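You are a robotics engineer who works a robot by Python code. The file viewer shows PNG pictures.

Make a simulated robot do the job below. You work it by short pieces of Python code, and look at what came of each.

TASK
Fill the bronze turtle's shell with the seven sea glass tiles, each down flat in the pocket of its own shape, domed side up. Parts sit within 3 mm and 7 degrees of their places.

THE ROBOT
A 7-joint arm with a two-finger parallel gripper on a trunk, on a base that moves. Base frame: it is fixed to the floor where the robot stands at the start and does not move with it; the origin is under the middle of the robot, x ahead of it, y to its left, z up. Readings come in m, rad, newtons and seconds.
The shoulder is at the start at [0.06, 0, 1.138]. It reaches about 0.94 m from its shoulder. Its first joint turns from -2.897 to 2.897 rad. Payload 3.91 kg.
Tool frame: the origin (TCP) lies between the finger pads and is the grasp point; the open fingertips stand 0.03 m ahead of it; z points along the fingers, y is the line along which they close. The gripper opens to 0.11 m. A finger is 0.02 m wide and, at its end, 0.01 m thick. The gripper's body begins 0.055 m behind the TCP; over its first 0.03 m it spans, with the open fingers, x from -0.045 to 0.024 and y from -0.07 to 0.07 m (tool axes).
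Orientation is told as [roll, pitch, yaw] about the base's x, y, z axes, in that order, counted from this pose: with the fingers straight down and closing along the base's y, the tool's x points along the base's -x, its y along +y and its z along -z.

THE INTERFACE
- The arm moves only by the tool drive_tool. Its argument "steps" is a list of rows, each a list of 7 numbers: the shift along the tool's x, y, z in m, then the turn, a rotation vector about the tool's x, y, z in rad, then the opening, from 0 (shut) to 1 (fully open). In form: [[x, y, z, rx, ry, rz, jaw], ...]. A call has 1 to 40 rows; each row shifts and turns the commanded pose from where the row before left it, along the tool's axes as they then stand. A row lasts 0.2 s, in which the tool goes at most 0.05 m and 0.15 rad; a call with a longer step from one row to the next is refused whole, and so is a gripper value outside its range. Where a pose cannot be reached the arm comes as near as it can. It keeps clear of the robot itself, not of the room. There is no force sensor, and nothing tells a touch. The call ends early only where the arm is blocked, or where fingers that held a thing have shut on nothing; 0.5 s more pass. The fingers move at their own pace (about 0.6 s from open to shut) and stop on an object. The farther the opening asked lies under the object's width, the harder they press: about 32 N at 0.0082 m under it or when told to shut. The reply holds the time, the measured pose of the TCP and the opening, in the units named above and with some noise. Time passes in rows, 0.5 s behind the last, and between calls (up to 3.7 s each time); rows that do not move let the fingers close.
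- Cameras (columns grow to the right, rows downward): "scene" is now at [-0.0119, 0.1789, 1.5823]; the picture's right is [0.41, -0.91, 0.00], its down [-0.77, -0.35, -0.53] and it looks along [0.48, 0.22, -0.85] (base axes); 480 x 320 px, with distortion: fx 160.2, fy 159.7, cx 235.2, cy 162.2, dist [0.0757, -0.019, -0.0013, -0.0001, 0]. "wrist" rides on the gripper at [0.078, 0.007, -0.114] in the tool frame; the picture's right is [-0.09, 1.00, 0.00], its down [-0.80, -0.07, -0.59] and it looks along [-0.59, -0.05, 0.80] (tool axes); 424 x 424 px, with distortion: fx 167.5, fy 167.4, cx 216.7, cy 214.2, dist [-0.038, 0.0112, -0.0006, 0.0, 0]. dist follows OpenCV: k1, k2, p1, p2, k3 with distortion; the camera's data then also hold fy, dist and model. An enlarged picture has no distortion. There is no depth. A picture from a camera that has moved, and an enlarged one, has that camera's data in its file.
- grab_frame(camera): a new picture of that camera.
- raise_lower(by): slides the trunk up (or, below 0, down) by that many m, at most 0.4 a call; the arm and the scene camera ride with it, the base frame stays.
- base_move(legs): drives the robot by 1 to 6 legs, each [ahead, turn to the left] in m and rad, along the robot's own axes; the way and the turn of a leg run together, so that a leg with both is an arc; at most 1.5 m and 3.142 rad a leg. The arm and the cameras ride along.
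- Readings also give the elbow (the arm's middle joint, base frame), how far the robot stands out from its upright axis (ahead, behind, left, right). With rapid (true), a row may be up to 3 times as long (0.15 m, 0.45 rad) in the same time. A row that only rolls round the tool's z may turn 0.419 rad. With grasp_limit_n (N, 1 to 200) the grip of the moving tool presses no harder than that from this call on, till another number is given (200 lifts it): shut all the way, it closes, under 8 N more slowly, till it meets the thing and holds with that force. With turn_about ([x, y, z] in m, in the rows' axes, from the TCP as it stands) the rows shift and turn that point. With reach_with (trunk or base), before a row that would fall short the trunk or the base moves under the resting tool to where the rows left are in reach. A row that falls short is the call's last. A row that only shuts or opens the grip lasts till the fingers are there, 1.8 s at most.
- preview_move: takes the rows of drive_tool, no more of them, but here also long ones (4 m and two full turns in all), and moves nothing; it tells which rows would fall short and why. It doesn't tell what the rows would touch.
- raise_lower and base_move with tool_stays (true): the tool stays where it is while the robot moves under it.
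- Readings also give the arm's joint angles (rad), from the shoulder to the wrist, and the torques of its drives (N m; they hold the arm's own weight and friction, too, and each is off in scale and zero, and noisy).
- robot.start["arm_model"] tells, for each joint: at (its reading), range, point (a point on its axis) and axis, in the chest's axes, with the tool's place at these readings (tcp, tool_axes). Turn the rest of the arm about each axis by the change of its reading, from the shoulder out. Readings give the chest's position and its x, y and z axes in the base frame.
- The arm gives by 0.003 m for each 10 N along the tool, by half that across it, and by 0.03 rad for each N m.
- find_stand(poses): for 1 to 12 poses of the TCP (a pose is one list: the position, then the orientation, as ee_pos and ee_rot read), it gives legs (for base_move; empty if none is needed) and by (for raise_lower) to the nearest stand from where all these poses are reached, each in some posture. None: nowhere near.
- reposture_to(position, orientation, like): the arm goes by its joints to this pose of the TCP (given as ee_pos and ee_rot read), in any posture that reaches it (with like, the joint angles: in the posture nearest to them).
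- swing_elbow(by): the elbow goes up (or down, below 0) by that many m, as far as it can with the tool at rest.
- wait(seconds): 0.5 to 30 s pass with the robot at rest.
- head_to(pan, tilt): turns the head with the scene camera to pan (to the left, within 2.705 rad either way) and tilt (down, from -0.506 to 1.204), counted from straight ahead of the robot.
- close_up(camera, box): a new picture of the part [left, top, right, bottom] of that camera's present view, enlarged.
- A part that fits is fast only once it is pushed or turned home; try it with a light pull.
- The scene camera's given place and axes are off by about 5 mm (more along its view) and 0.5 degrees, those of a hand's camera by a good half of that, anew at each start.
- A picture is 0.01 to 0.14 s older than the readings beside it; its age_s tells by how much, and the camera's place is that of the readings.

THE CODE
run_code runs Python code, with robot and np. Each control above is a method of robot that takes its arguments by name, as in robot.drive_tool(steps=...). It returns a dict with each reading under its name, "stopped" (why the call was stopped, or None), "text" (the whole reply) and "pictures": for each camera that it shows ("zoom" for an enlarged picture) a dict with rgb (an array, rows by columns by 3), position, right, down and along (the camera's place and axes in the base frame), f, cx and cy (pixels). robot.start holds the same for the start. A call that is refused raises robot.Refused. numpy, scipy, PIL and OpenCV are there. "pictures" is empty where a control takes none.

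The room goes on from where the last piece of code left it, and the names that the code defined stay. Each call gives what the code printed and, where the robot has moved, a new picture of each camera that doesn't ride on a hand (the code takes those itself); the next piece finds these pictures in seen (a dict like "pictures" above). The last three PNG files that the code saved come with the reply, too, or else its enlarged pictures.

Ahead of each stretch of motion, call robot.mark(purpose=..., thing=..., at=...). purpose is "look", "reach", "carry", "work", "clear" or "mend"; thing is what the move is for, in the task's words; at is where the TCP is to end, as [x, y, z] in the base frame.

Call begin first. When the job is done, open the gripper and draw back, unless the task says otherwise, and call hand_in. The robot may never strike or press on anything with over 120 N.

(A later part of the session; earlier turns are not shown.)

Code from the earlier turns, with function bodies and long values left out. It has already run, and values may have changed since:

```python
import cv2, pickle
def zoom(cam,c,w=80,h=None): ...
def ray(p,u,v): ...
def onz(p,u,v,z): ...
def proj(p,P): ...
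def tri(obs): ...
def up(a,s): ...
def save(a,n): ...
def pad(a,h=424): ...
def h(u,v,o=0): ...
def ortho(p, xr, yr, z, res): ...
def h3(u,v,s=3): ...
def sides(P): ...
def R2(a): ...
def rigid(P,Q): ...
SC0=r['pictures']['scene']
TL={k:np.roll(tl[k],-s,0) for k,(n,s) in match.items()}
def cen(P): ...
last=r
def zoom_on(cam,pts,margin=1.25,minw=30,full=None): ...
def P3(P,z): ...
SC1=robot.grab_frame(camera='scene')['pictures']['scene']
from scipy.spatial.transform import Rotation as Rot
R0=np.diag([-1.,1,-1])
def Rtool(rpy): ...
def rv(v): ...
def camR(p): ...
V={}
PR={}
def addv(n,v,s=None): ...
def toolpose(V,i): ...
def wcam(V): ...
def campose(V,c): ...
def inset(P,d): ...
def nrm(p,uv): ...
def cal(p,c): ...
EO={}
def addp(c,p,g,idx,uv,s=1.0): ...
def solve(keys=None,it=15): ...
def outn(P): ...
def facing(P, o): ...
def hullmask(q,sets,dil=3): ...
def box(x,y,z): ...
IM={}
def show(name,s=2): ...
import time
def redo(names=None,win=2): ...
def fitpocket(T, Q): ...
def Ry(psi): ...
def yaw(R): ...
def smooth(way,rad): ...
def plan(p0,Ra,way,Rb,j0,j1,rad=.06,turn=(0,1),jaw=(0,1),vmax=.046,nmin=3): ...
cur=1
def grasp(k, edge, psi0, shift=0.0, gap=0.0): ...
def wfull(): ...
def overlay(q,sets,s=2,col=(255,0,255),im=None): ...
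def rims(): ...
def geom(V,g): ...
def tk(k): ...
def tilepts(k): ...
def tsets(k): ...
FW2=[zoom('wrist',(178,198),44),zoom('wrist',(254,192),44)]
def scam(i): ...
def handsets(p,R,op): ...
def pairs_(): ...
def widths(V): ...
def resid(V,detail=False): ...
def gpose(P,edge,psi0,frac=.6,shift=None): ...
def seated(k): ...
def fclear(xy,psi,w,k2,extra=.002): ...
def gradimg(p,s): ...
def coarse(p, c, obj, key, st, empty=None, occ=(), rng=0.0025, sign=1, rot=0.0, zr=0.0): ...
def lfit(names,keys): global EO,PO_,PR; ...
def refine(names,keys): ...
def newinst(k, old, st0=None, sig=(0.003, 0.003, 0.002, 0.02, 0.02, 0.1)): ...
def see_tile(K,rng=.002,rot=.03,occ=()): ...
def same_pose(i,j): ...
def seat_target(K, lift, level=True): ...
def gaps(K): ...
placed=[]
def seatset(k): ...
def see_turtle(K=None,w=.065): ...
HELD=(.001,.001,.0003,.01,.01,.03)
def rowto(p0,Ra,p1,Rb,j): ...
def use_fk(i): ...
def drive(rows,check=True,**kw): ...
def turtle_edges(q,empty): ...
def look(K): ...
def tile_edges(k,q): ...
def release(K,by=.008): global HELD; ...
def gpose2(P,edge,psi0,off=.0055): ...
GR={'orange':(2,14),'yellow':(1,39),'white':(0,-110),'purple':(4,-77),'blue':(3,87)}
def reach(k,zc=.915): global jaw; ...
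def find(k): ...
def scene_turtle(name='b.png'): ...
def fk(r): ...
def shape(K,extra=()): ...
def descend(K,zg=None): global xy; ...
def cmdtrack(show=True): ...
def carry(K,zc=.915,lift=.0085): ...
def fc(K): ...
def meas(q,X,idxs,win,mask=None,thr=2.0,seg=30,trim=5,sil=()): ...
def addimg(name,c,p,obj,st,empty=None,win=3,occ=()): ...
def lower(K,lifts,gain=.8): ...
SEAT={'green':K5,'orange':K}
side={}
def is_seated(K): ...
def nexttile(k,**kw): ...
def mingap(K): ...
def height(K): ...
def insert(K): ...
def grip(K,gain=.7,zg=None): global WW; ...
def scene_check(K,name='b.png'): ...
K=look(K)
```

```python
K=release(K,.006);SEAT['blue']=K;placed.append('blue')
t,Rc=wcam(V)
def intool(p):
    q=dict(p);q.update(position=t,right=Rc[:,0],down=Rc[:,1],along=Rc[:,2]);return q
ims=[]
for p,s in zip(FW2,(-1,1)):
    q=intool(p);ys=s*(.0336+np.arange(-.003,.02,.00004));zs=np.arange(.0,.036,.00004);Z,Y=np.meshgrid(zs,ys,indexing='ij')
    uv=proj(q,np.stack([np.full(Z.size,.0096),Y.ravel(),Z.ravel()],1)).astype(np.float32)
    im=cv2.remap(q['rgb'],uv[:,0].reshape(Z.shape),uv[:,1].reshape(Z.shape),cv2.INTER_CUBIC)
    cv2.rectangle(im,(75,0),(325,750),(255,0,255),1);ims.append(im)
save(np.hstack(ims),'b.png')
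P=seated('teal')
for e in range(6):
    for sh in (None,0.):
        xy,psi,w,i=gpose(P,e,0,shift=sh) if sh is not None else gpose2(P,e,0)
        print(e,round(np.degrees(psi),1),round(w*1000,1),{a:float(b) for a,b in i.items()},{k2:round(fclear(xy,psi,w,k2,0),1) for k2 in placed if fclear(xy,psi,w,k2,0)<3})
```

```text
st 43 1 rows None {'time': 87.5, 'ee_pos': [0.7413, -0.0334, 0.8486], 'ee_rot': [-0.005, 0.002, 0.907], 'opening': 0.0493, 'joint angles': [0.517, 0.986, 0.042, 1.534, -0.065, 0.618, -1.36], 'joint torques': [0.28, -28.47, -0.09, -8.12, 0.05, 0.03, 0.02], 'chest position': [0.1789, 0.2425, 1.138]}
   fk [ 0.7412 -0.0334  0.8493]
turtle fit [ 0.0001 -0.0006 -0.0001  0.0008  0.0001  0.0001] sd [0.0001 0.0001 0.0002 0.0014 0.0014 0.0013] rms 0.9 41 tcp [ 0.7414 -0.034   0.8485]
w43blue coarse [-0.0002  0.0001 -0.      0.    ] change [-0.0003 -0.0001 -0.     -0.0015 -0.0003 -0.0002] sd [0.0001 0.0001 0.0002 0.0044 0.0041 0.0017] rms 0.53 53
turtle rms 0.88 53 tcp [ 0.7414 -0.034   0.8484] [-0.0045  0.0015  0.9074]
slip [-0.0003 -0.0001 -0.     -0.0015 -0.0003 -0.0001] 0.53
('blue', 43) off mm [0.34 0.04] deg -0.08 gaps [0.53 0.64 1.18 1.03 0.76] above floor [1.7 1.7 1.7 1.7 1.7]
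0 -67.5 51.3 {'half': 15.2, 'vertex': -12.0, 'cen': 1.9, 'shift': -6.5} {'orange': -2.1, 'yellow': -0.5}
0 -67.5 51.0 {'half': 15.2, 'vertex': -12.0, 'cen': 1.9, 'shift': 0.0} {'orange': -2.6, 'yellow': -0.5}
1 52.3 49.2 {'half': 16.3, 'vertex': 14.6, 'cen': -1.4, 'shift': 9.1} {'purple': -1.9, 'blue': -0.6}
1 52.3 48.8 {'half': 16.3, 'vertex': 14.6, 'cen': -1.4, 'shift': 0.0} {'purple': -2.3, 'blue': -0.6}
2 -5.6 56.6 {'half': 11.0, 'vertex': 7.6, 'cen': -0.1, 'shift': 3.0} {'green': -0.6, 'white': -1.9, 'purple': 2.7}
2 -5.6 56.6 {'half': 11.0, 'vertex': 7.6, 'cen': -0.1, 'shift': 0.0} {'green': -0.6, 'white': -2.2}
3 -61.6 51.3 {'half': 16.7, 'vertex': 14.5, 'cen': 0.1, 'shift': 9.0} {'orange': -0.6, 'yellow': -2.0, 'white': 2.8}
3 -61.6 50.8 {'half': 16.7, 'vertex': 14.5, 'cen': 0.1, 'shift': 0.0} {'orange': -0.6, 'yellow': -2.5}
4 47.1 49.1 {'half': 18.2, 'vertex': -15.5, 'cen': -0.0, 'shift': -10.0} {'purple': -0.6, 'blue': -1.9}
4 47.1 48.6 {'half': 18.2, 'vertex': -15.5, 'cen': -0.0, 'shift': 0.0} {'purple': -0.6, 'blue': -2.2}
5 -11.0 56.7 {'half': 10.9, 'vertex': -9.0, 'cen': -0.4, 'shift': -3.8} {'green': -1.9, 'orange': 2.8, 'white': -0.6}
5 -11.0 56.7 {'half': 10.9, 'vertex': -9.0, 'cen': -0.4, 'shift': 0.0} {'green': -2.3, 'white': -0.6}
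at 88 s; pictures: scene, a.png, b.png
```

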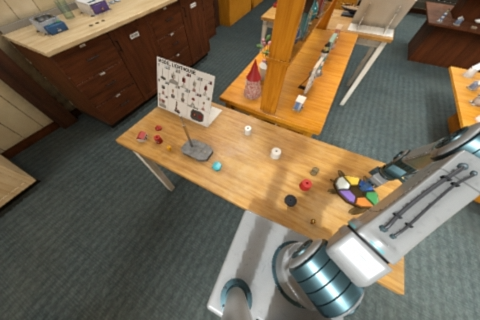

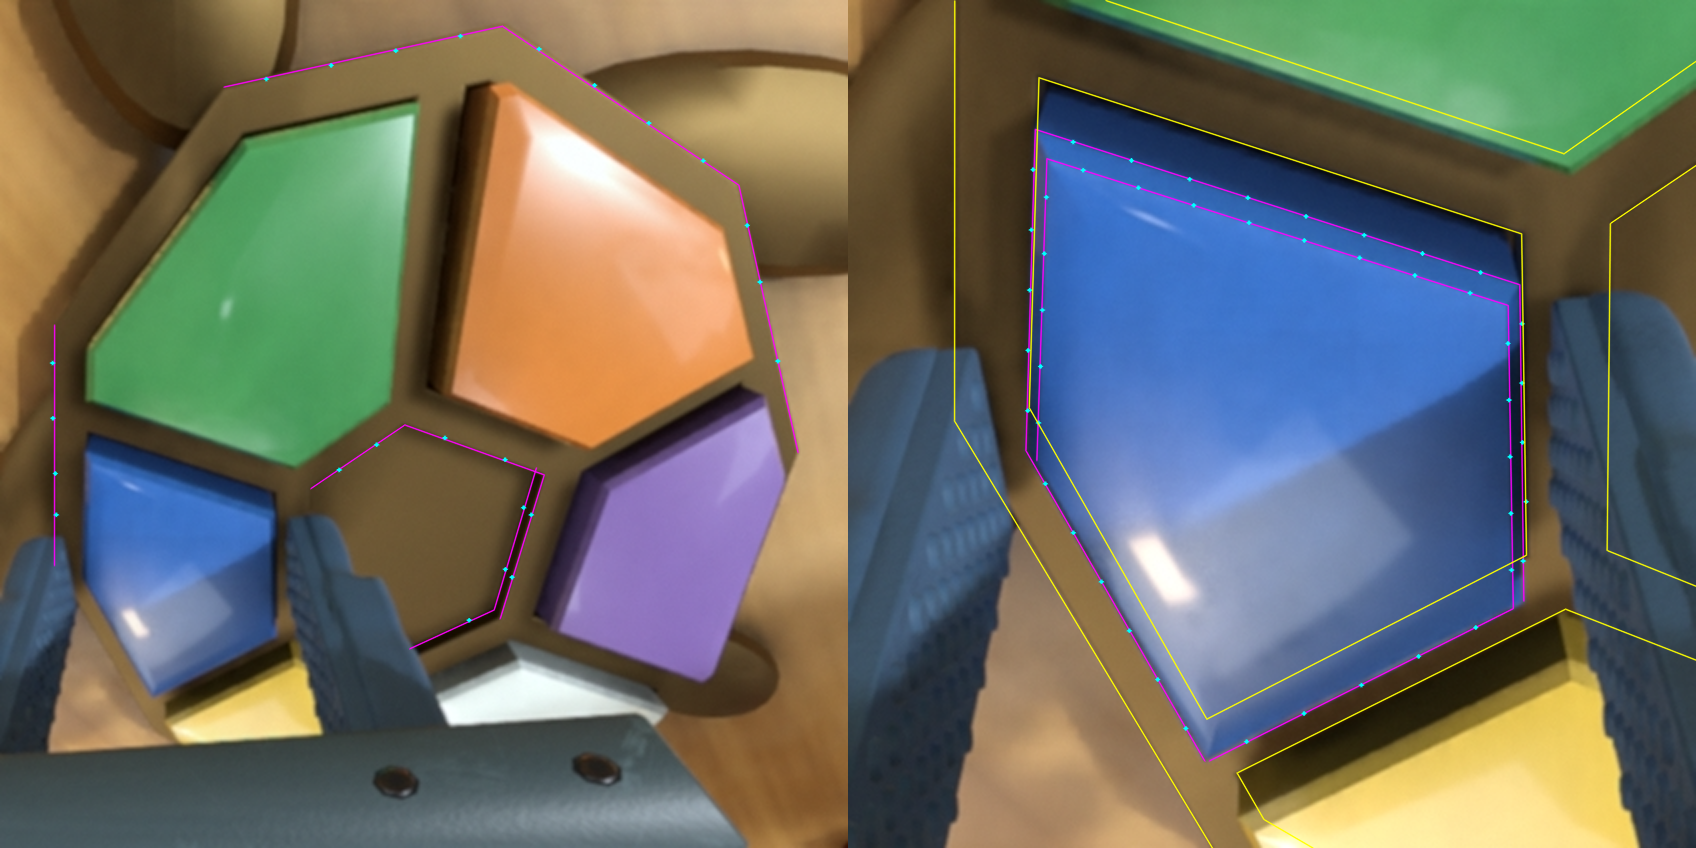

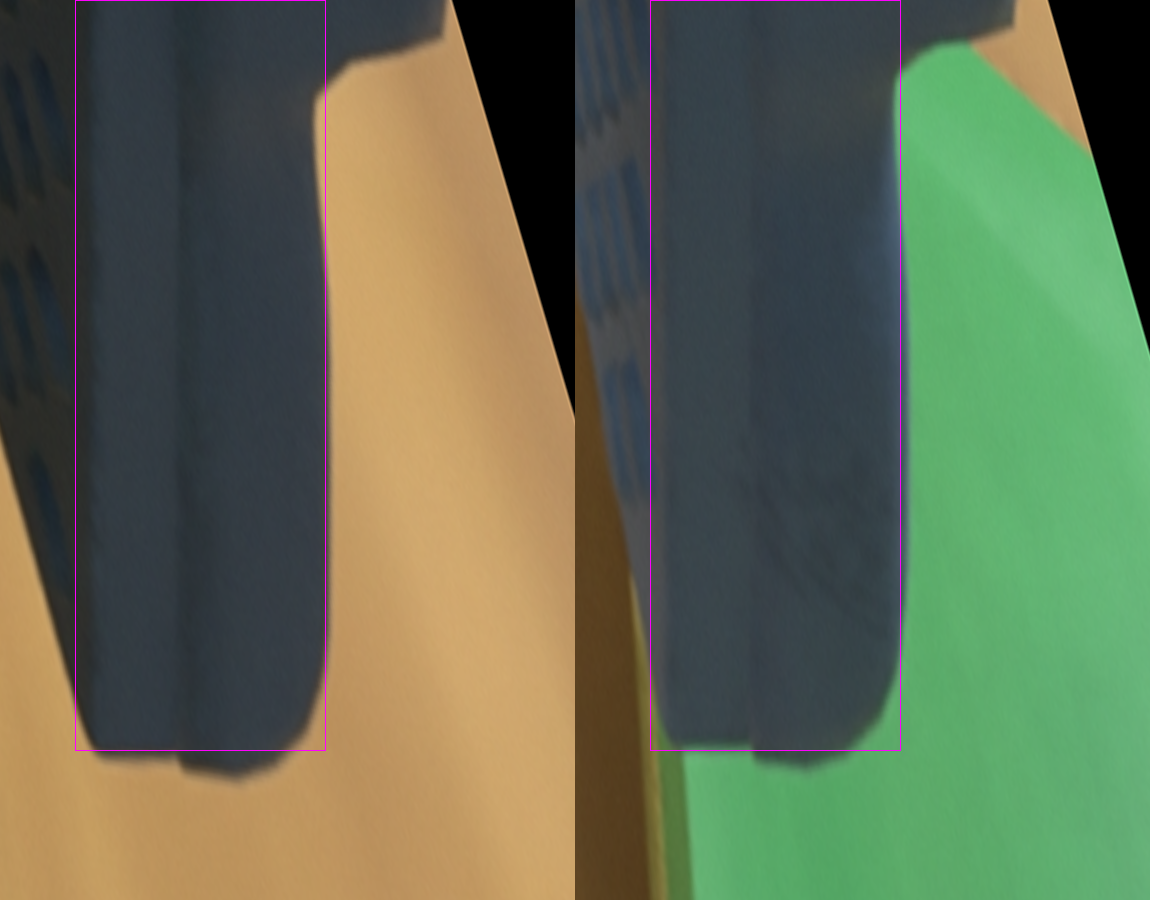

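```python
print('rod',onz(cal(SC0,('s',0)),*h3(527,343),.825),'teal',V[('tile','teal')].mean(0))
GR['teal']=(2,-53);ZG=.8395
K=nexttile('teal',zc=.92)
```

```text
rod [0.6197 0.9098 0.825 ] teal [0.5588 0.7048]
st 44 27 rows None {'time': 93.4, 'ee_pos': [0.5576, 0.7104, 0.8612], 'ee_rot': [-0.001, -0.005, -0.924], 'opening': 0.0733, 'joint angles': [-1.299, 1.012, -0.464, 1.566, 0.614, 0.716, 1.461], 'joint torques': [0.53, -27.25, -3.05, -7.6, 0.1, 0.1, 0.04], 'chest position': [0.1801, 0.2422, 1.1376]}
   fk [0.5558 0.7106 0.8617]
w44teal coarse [-0.0027  0.0002 -0.      0.    ] change [-0.0028  0.0002  0.     -0.      0.     -0.0004] sd [0.     0.     0.     0.0001 0.0001 0.0016] rms 0.66 62
cost 982.1 n 5919
cost 982.2 n 5920
play [0.87 0.96 0.84 0.95 0.89 0.88 0.85 1.   0.77 0.91 0.91 0.91] pose [-0.0027  0.0003  0.     -0.      0.     -0.0014] tcp [0.5562 0.7106 0.8615]
at 93 s; pictures: scene, b.png, a.png
```

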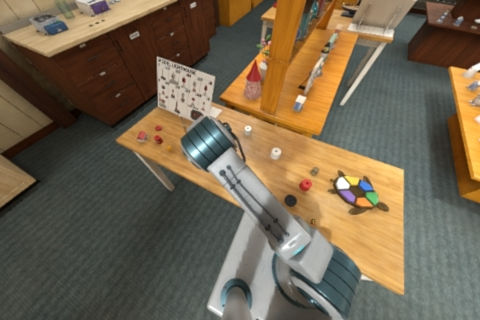

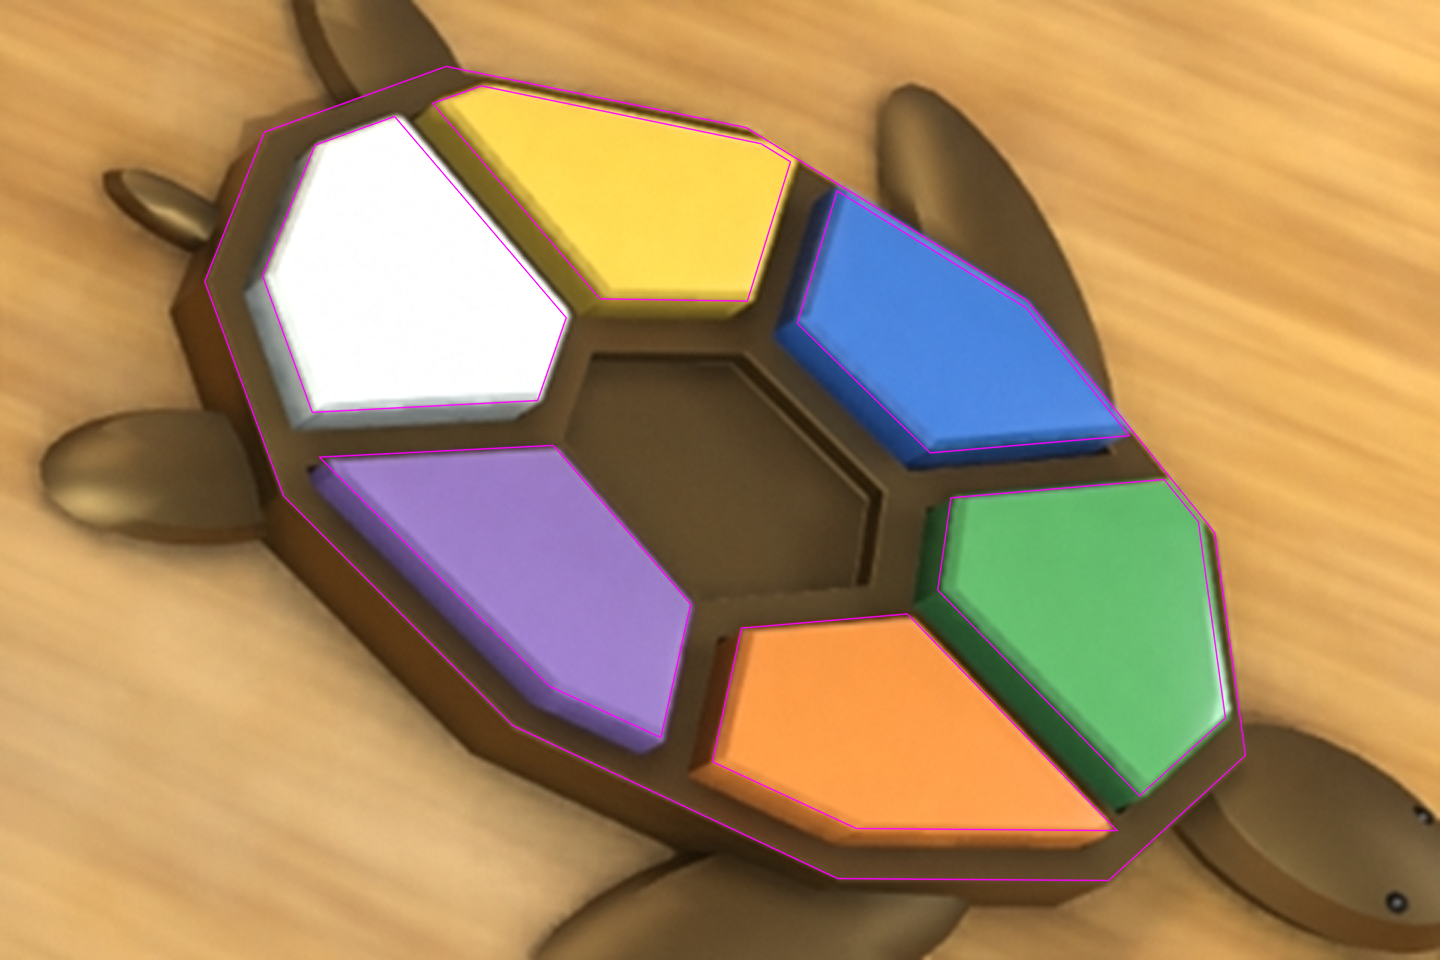

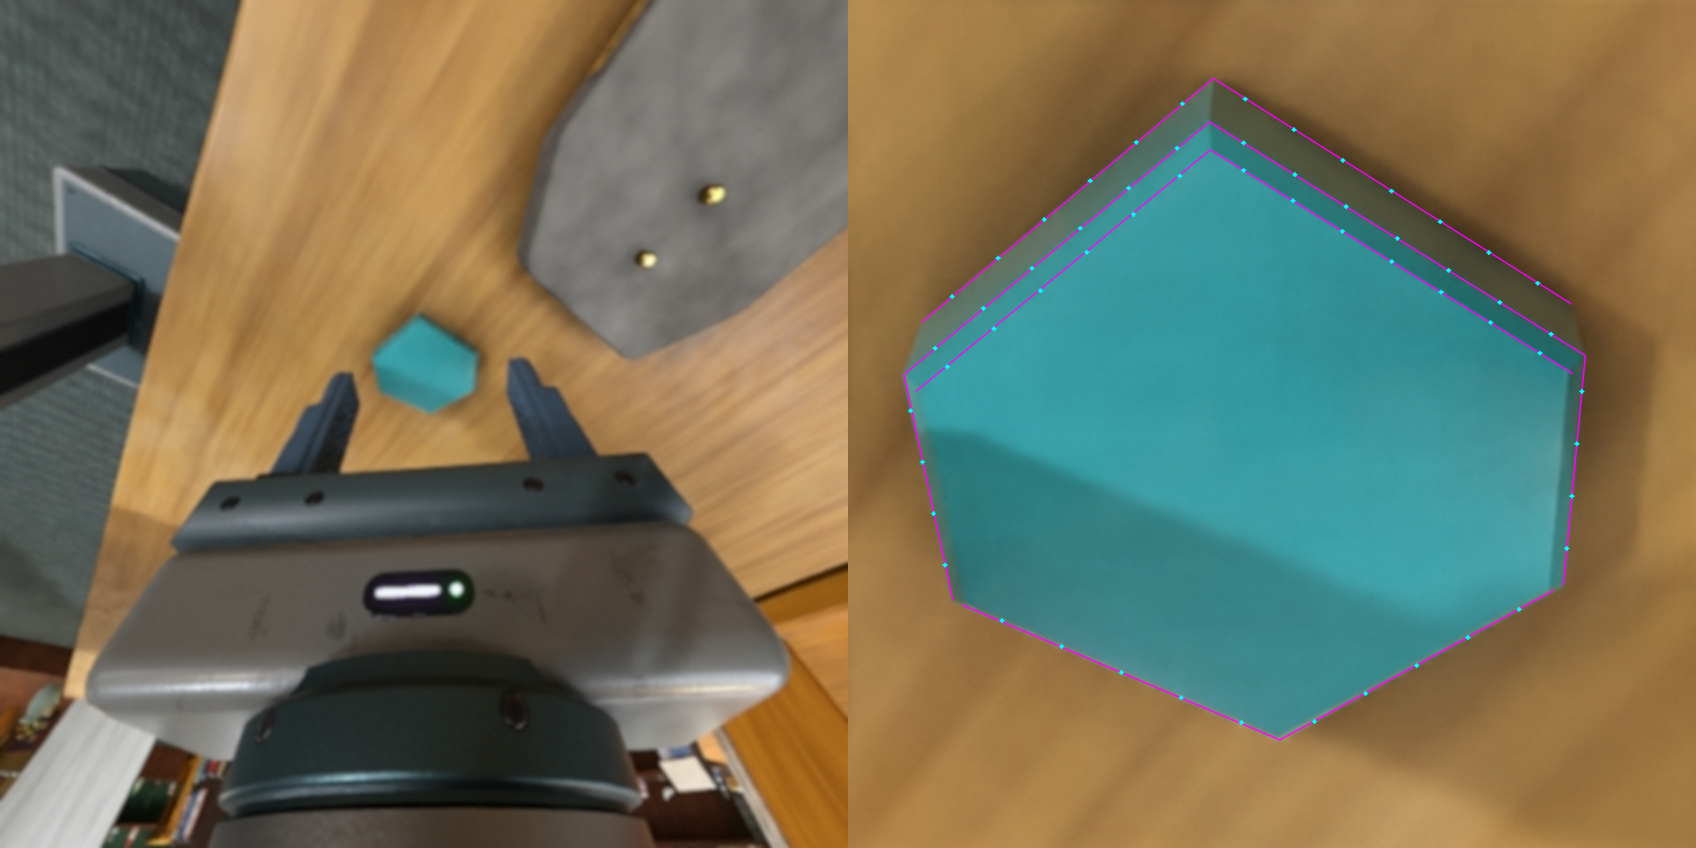

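```python
from scipy.optimize._numdiff import approx_derivative, group_columns
import scipy.sparse as sp
# free outline of teal from the wrist picture alone
n='w44teal';o,R=campose(V,('w',44));lines={}
for (nm_,g),(c,g,I,d,_) in EO.items():
    if nm_!=n: continue
    z=geom(V,g)[0,2];D=d@R.T;X=(o+D*((z-o[2])/D[:,2])[:,None])[:,:2];N=outn(geom(V,g))
    for i,x in zip(I,X): lines.setdefault(i,[]).append(x+(N[i]*V['g'][5] if g[0]=='cha' else 0))
Ls=[]
for i in range(6):
    X=np.array(lines[i]);nn=np.linalg.svd(X-X.mean(0))[2][1];Ls.append((nn,nn@X.mean(0)))
Tf=np.array([np.linalg.solve([Ls[i-1][0],Ls[i][0]],[Ls[i-1][1],Ls[i][1]]) for i in range(6)])
print(sides(Tf).round(1),sides(V[('pk','teal')]).round(1))
for s in (0,3): print(s,fitpocket(np.roll(Tf,s,0),V[('pk','teal')])[1].round(2))
def gsolve(it=3):
    keys=list(V);sz=[V[k].size for k in keys];ofs=np.r_[0,np.cumsum(sz)]
    un=lambda x:{k:x[a:b].reshape(V[k].shape) for k,a,b in zip(keys,ofs,ofs[1:])}
    f=lambda x:resid(un(x));x=np.concatenate([V[k].ravel() for k in keys]);f0=f(x);M=np.zeros((len(f0),len(x)),bool);rg=np.random.default_rng(0)
    for a,b in zip(ofs,ofs[1:]):
        y=x.copy();y[a:b]+=rg.normal(0,1e-5,b-a);M[f(y)!=f0,a:b]=True
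    M=sp.csc_matrix(M);gr=group_columns(M)
    for i in range(it):
        J=approx_derivative(f,x,method='2-point',abs_step=1e-7,f0=f0,sparsity=(M,gr));H=(J.T@J).toarray();x=x-np.linalg.solve(H,J.T@f0);f0=f(x);print(round(.5*f0@f0,1),end=' ')
    V.update(un(x));return un(np.sqrt(np.diag(np.linalg.inv(H))))
Vb={k:v.copy() for k,v in V.items()}
def scene_seats():
    c=scam(cur);fs=cal(SC1,c);names=[]
    z=zoom_on('scene',geom(V,('out',)),1.1,full=fs);addimg('s%dt'%cur,c,z,'turtle',cur,[k for k in TL if k not in placed],2,[seatset(k) for k in placed])
    for k in placed:
        z=zoom_on('scene',tilepts(SEAT[k]),full=fs,minw=28);addimg('s%d%s'%(cur,k),c,z,SEAT[k],cur,win=3);names.append('s%d%s'%(cur,k))
    return names
sn=scene_seats()
for key,(st,z) in side.items():
    if key.startswith('seat'):
        k=key[4:].lstrip('2');addimg('w%dside%s'%(st,k),('w',st),z,SEAT[k],st,win=3.5);sn.append('w%dside%s'%(st,k))
for k in placed: PR[('pose',)+SEAT[k]]=(V[('pose',)+SEAT[k]].copy(),np.array([.003]*3+[.05]*3))
t0=time.time();sd=gsolve(2);redo(sn,2.5);sd=gsolve(3);print(time.time()-t0)
for k in ['wc','g','f','str']: print(k,V[k],sd[k])
for k in placed: gaps(SEAT[k])
save(np.vstack([np.hstack([show(x,1) for x in sn[i:i+3]]) for i in(0,3)]),'a.png')
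```

```text
[30.1 33.1 21.6 33.6 36.4 21.9] [31.4 33.7 23.1 34.4 37.5 22.8]
0 [0.85 1.   0.83 0.96 0.9  0.88 0.78 1.09 0.68 0.92 0.93 0.94]
3 [ 2.59 -0.57 -0.18 -0.53  2.37  2.12 -0.83  2.65  2.01  2.44 -0.43 -0.12]
1101.8 1061.7 1030.6 1029.5 1029.4 12.401494979858398
wc [ 0.0015  0.0013 -0.0036  0.0036  0.005   0.0049] [0.0002 0.0001 0.0003 0.0005 0.0005 0.0005]
g [0.8005 0.0108 0.8147 0.0044 0.002  0.0012] [0.0003 0.     0.0003 0.     0.     0.    ]
f [0.0556 0.0096] [0.0001 0.0001]
str [0.0077 0.0068 0.0008] [0. 0. 0.]
('green', 8) off mm [ 0.34 -0.14] deg 0.21 gaps [0.45 0.57 0.49 0.84 1.04 0.93] above floor [1.1 0.8 0.8 0.8 0.9 1.2]
('orange', 15) off mm [-0.44  0.38] deg -0.27 gaps [0.91 1.25 0.45 0.34 0.35] above floor [1.1 1.1 1.  1.1 1.1]
('yellow', 21) off mm [ 0.46 -0.52] deg -0.1 gaps [0.92 0.24 0.36 0.44 0.97 1.58] above floor [1.3 1.3 1.1 1.  1.  1.1]
('white', 29) off mm [ 0.1  -0.09] deg 0.22 gaps [0.88 0.7  0.66 0.71 0.79 1.01] above floor [1.5 1.5 1.4 1.4 1.4 1.5]
('purple', 36) off mm [-0.71  0.06] deg 0.15 gaps [1.53 1.21 0.77 0.13 0.04] above floor [1.4 1.1 1.1 1.2 1.3]
('blue', 43) off mm [0.77 0.57] deg 0.14 gaps [0.3  0.61 1.75 0.97 0.05] above floor [1.2 1.  0.9 1.1 1.2]
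at 93 s; pictures: a.png
```

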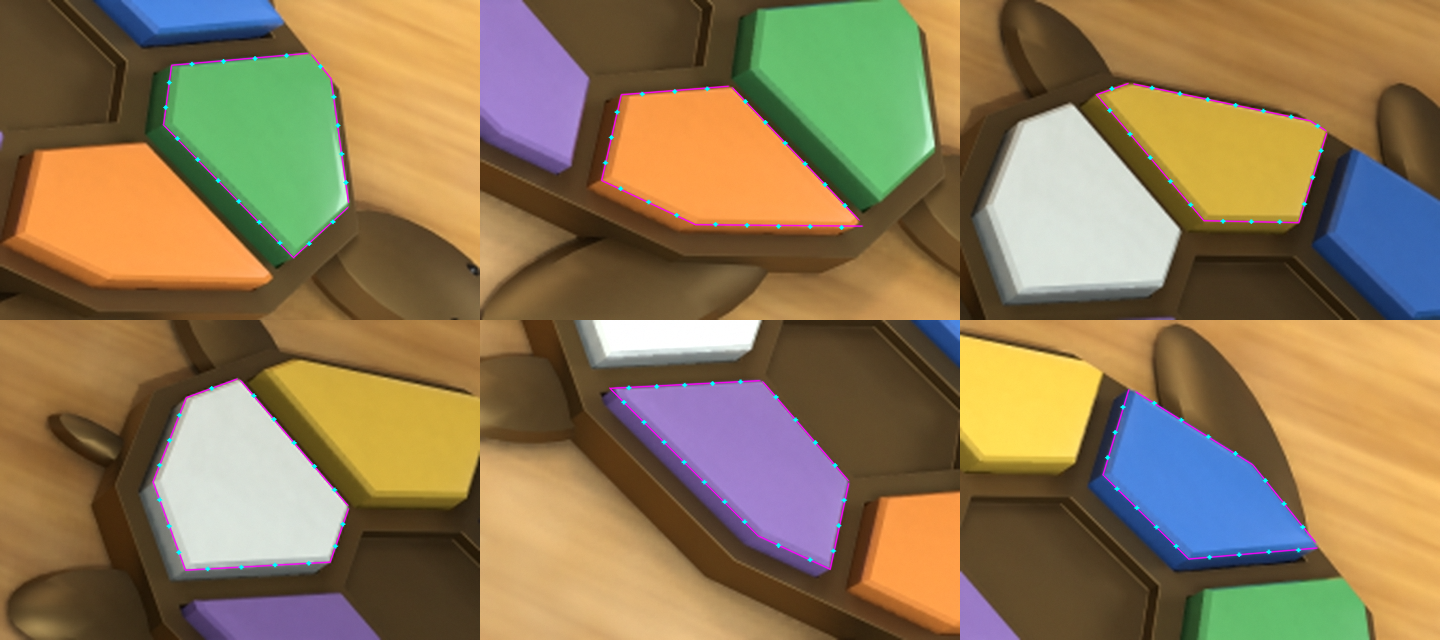

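```python
descend(K)
```

```text
[0.5543 0.7083] -52.61104519705556 0.05673376253289049
st 45 3 rows None {'time': 94.5, 'ee_pos': [0.5557, 0.7069, 0.8409], 'ee_rot': [0.002, 0.004, -0.922], 'opening': 0.0733, 'joint angles': [-1.276, 1.042, -0.435, 1.573, 0.634, 0.67, 1.435], 'joint torques': [-0.04, -27.37, -2.84, -6.45, 0.22, -0.07, 0.03], 'chest position': [0.1801, 0.2421, 1.1376]}
   fk [0.5559 0.7057 0.8399]
rms (np.float64(0.36595772269580734), 57)
cost 1032.4 n 6296
cost 1031.6 n 6296
play [0.84 0.95 0.76 0.94 0.84 0.83 0.84 0.95 0.72 0.9  0.88 0.86] pose [-0.0022  0.      0.     -0.      0.     -0.0012] tcp [0.5556 0.7061 0.84  ]
at 95 s; pictures: scene, a.png
```

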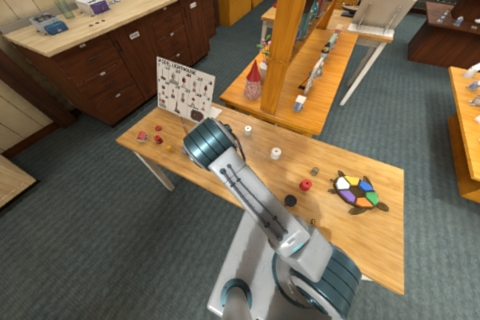

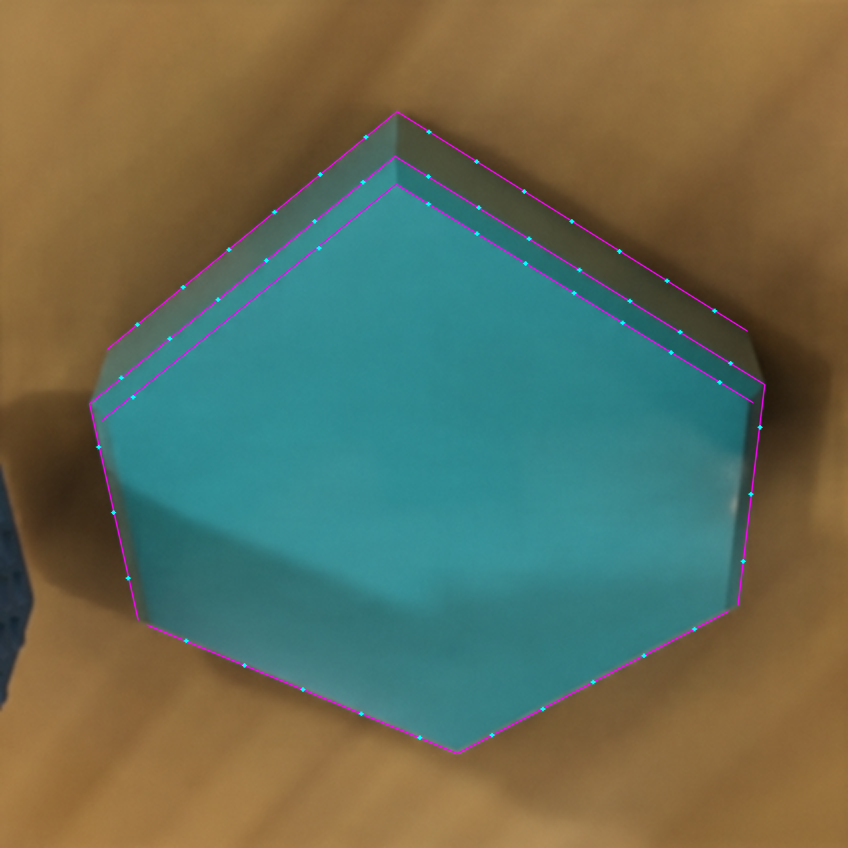

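```python
K=grip(K,gain=.8,zg=.8391)
```

```text
trim [-0.0009  0.0016 -0.0007] w 0.05678904884408815
st 46 2 rows None {'time': 95.4, 'ee_pos': [0.555, 0.7095, 0.8399], 'ee_rot': [0.0, 0.004, -0.922], 'opening': 0.056, 'joint angles': [-1.279, 1.045, -0.436, 1.566, 0.634, 0.674, 1.443], 'joint torques': [0.4, -27.38, -3.38, -7.43, 0.07, 0.11, 0.01], 'chest position': [0.1801, 0.2421, 1.1376]}
   fk [0.5552 0.7082 0.8399]
w46teal coarse [ 0.001 -0.    -0.     0.   ] change [ 0.0011 -0.0002  0.     -0.     -0.     -0.0024] sd [0.     0.     0.     0.0001 0.0001 0.0018] rms 0.63 51
(np.float64(0.3276648370637046), 57) tcp [0.5549 0.7086 0.8394]
at 95 s; pictures: scene, b.png
```

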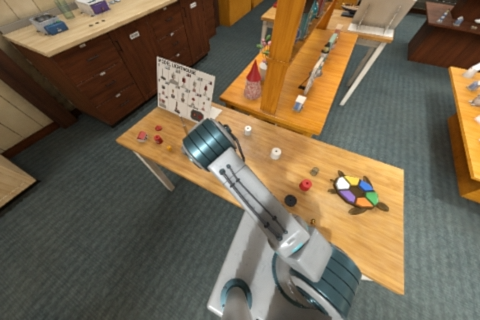

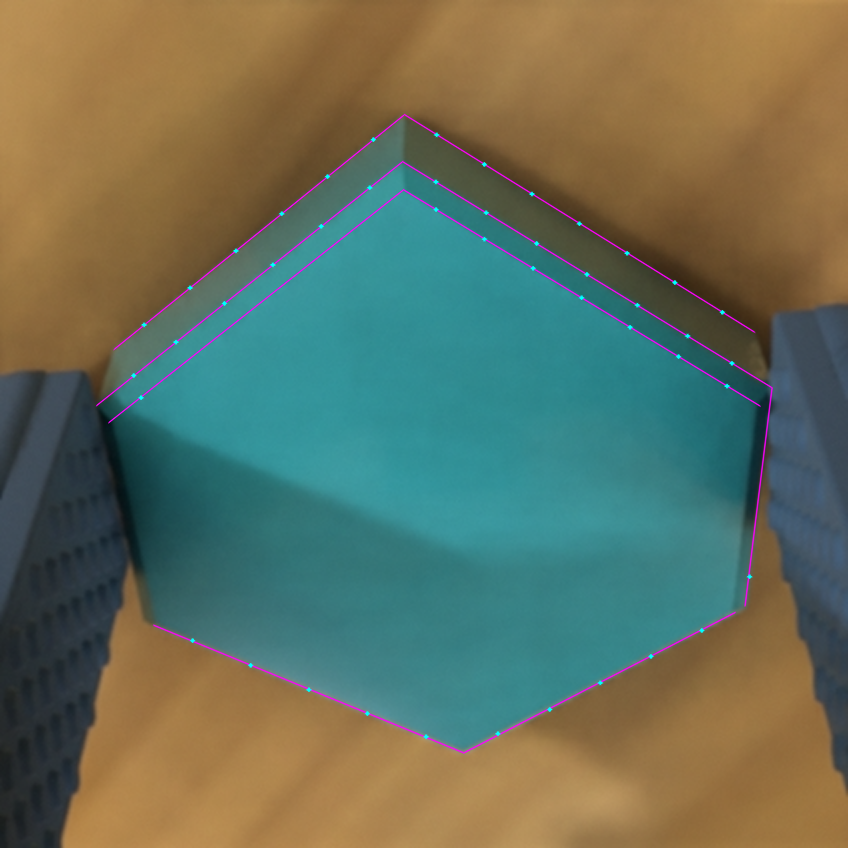

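```python
def look(K):
    Kn=newinst(K[0],K,K[1],HELD);tn=see_turtle(Kn);Kn=newinst(K[0],K,K[1],HELD);names=list(tn);f=wfull()
    for k in placed:
        z=zoom_on('wrist',tilepts(SEAT[k]),full=f);nn='w%dside%s'%(cur,k);addimg(nn,('w',cur),z,SEAT[k],cur,occ=[tilepts(Kn)]);names.append(nn)
    refine(names,[('t',cur)]);Kn=newinst(K[0],K,K[1],HELD);n=see_tile(Kn)
    z=IM[n][1];occ=[seatset(k) for k in placed]+[tilepts(Kn)]
    addimg(n+'t',('w',cur),z,'turtle',cur,['teal'],occ=occ);o=refine(names+[n+'t'],[('t',cur)]);print('all rms',round(o[1],2),o[2],'tcp',toolpose(V,cur)[0],Rot.from_matrix(toolpose(V,cur)[1]@R0).as_euler('xyz'))
    Kn=newinst(K[0],K,K[1],HELD);key=('pose',)+Kn;coarse(z,('w',cur),Kn,key,cur,rng=.0014,rot=.03);o=refine([n],[key]);print('slip',V[key]-PR[key][0],round(o[1],2));gaps(Kn)
    q=cal(IM[tn[0]][1],('w',cur))
    save(np.hstack([overlay(q,[geom(V,('top',)+SEAT[k]) for k in placed],im=show(tn[0])),overlay(cal(z,('w',cur)),rims(),col=(255,255,0),im=show(n))]),'a.png');return Kn
robot.mark(purpose="carry",thing="teal sea glass tile",at=[float(x) for x in seat_target(K,.0065)[0]])
p0,Ra=toolpose(V,cur);drive(plan(p0,Ra,[p0+[0,0,.018]],Ra,0,0,nmin=2))
K=newinst('teal',K,K[1],HELD);n=see_tile(K);slip=V[('pose',)+K]-PR[('pose',)+K][0]
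if np.abs(slip[:3]).max()<.0007 and np.abs(slip[3:]).max()<.02 and last['opening']>.0553:
    carry(K,zc=.92,lift=.012);K=look(K);scene_check(K)
else: save(show(n),'a.png')
```

```text
st 47 2 rows None {'time': 96.2, 'ee_pos': [0.5558, 0.7079, 0.8577], 'ee_rot': [0.0, 0.004, -0.922], 'opening': 0.0559, 'joint angles': [-1.288, 1.009, -0.449, 1.583, 0.62, 0.695, 1.449], 'joint torques': [-0.19, -27.74, -3.04, -6.95, 0.01, 0.3, 0.04], 'chest position': [0.1801, 0.2421, 1.1376]}
   fk [0.5547 0.7067 0.8575]
w47teal coarse [ 0.0001  0.0001 -0.      0.    ] change [-0.     -0.     -0.0001  0.0015  0.0032 -0.0014] sd [0.0001 0.0001 0.0001 0.0027 0.0031 0.0019] rms 0.3 55
target [0.6954 0.0039 0.8613] -5.3869049744174635
st 48 30 rows None {'time': 102.6, 'ee_pos': [0.6975, 0.005, 0.8581], 'ee_rot': [0.004, 0.0, -0.092], 'opening': 0.0563, 'joint angles': [0.34, 0.88, -0.168, 1.77, 0.269, 0.517, -0.602], 'joint torques': [0.76, -27.05, -1.1, -6.46, 0.02, 0.0, -0.01], 'chest position': [0.1791, 0.2427, 1.1383]}
   fk [0.6966 0.0052 0.8598]
turtle fit [-0.0003  0.0003  0.0011 -0.0004  0.0009 -0.0002] sd [0.0001 0.0001 0.0002 0.0014 0.0015 0.0014] rms 0.74 24 tcp [0.6972 0.0053 0.8592]
w48teal coarse [ 0.0001  0.0001 -0.      0.    ] change [-0.0002 -0.      0.0005  0.0007 -0.0005  0.0016] sd [0.0001 0.     0.0001 0.0031 0.0027 0.0019] rms 0.38 54
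all rms 0.99 171 tcp [0.6972 0.0051 0.8594] [ 0.0068 -0.0002 -0.0913]
slip [-0.0002 -0.      0.0005  0.0007 -0.0005  0.0016] 0.38
('teal', 48) off mm [1.69 1.37] deg 0.25 gaps [-1.31  0.38  2.19  2.97  1.11 -0.86] above floor [10.8 10.6 10.4 10.4 10.5 10.7]
at 103 s; pictures: scene, a.png, b.png
```

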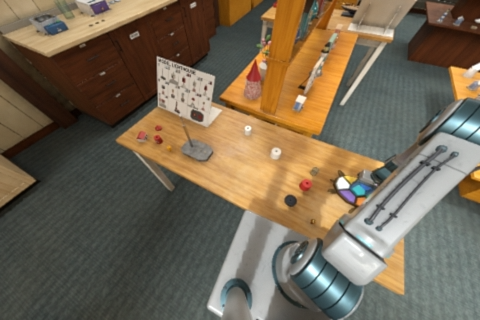

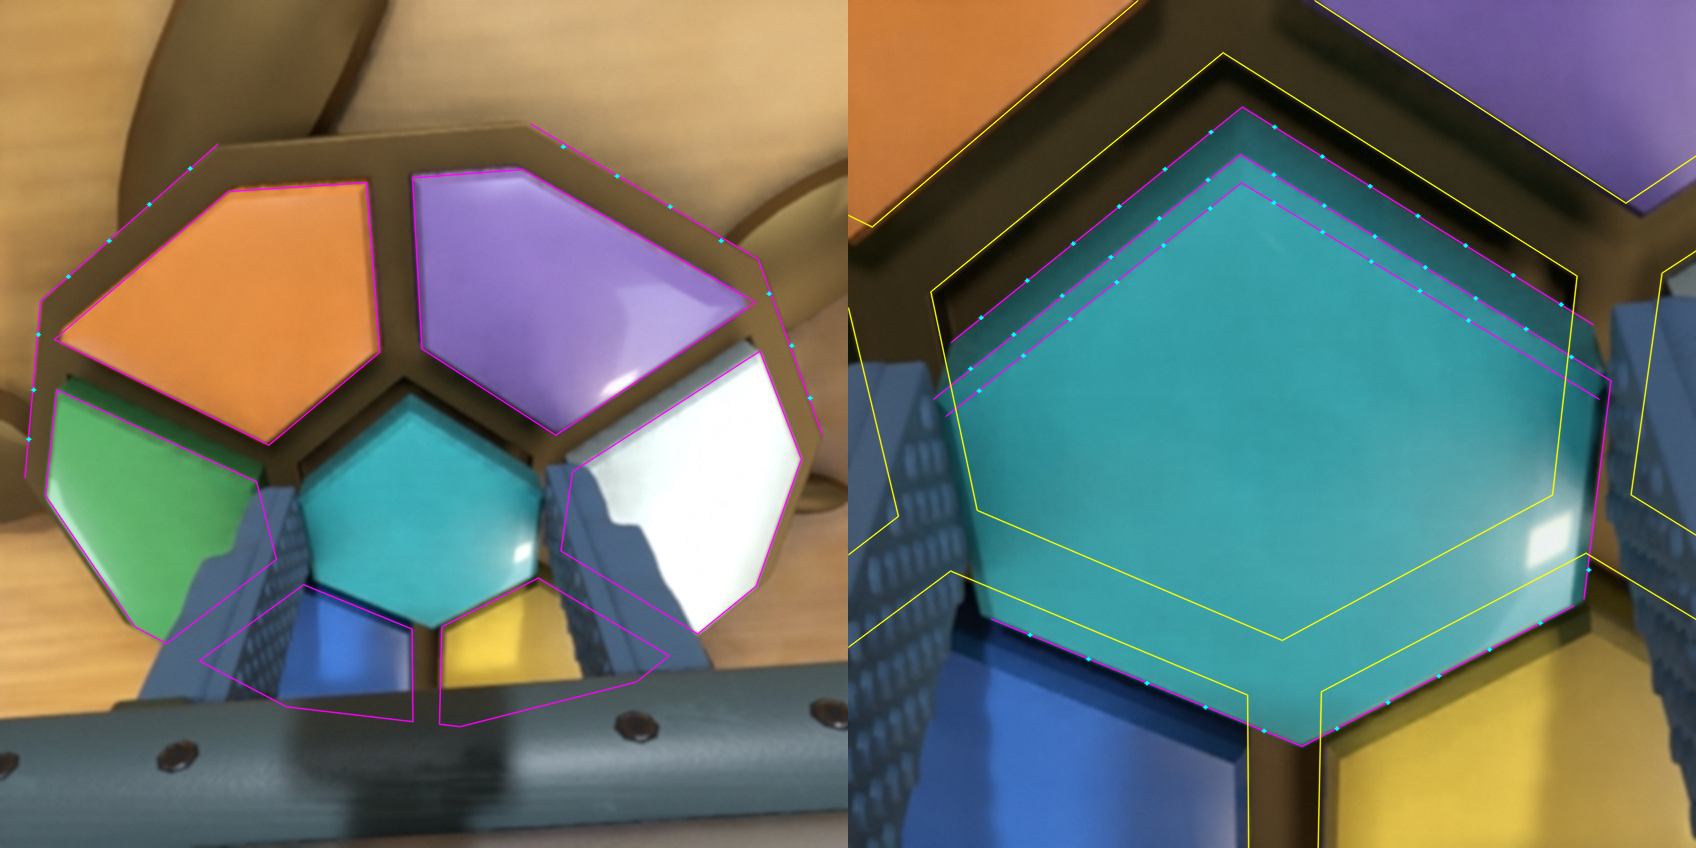

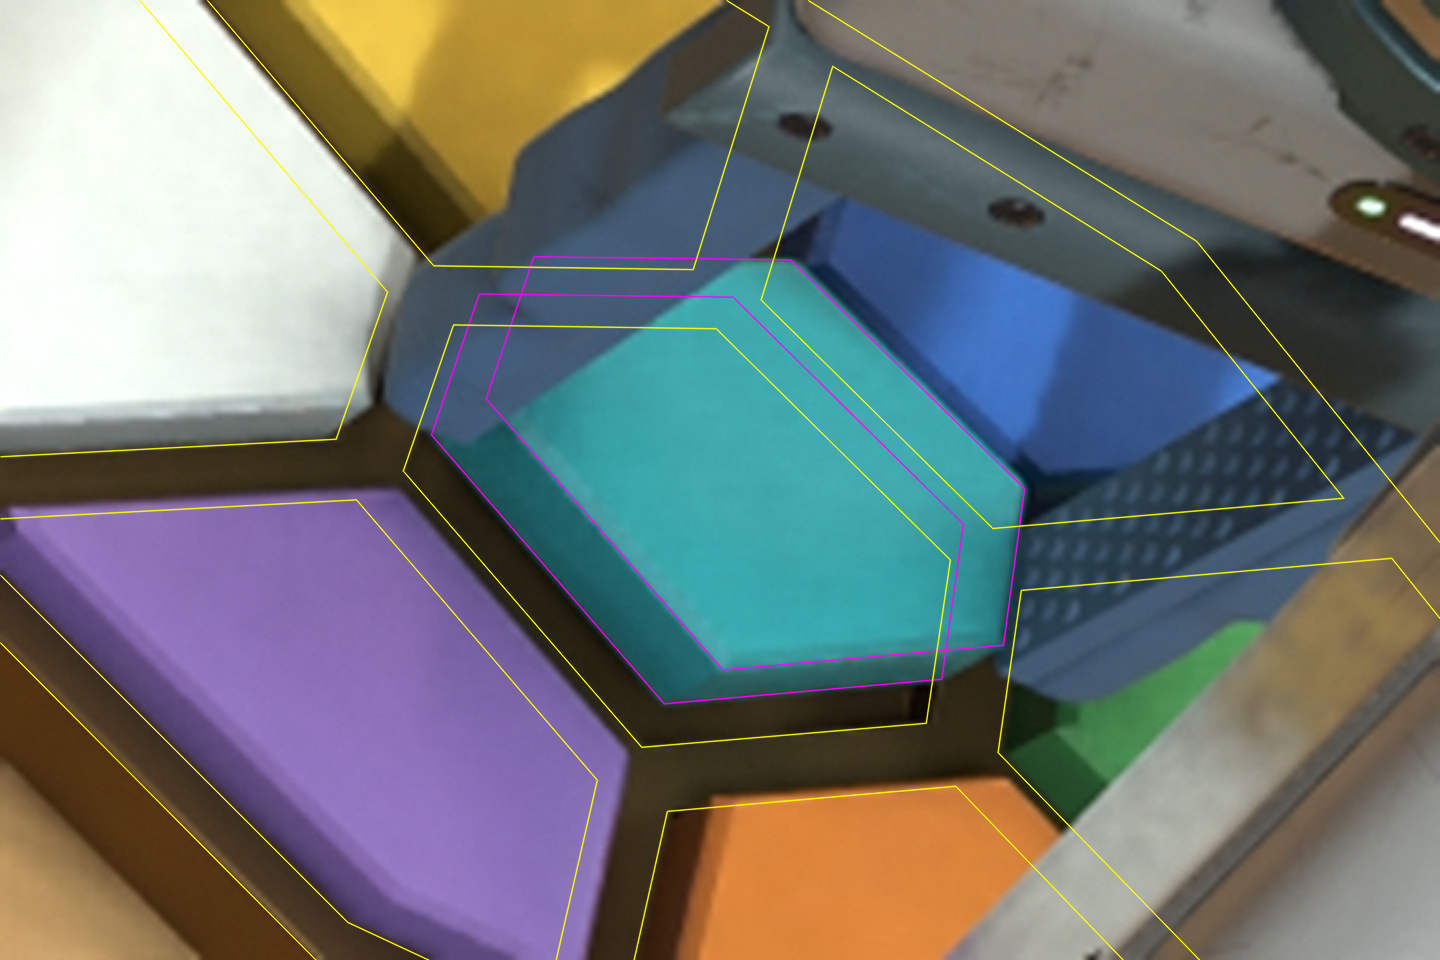

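```python
lower(K,[.0097,.009],gain=.9);K=look(K);scene_check(K)
```

```text
st 49 2 rows None {'time': 103.5, 'ee_pos': [0.6947, 0.0047, 0.8595], 'ee_rot': [0.004, 0.0, -0.092], 'opening': 0.0563, 'joint angles': [0.346, 0.88, -0.166, 1.777, 0.269, 0.51, -0.607], 'joint torques': [0.33, -26.21, -1.31, -7.46, 0.04, -0.05, 0.04], 'chest position': [0.1789, 0.2427, 1.1383]}
   fk [0.6935 0.0041 0.8583]
aim [0.6957 0.0039 0.8579]
turtle fit [ 0.     -0.0004 -0.0012 -0.0005  0.0009 -0.0006] sd [0.0001 0.0001 0.0003 0.0015 0.0015 0.0014] rms 0.84 20 tcp [0.6947 0.0043 0.8583]
w49teal coarse [ 0.0001  0.0001 -0.      0.    ] change [-0.0001 -0.      0.0001 -0.001   0.0031 -0.0008] sd [0.0001 0.     0.0001 0.003  0.0027 0.0018] rms 0.26 56
all rms 0.97 156 tcp [0.6947 0.004  0.8583] [ 0.0064  0.0003 -0.0918]
slip [-0.0001 -0.      0.0001 -0.0009  0.0031 -0.0008] 0.26
('teal', 49) off mm [-0.95  0.25] deg 0.17 gaps [ 1.58  1.79  0.84  0.13 -0.04  0.77] above floor [9.7 9.6 9.5 9.5 9.6 9.7]
at 104 s; pictures: scene, a.png, b.png
```

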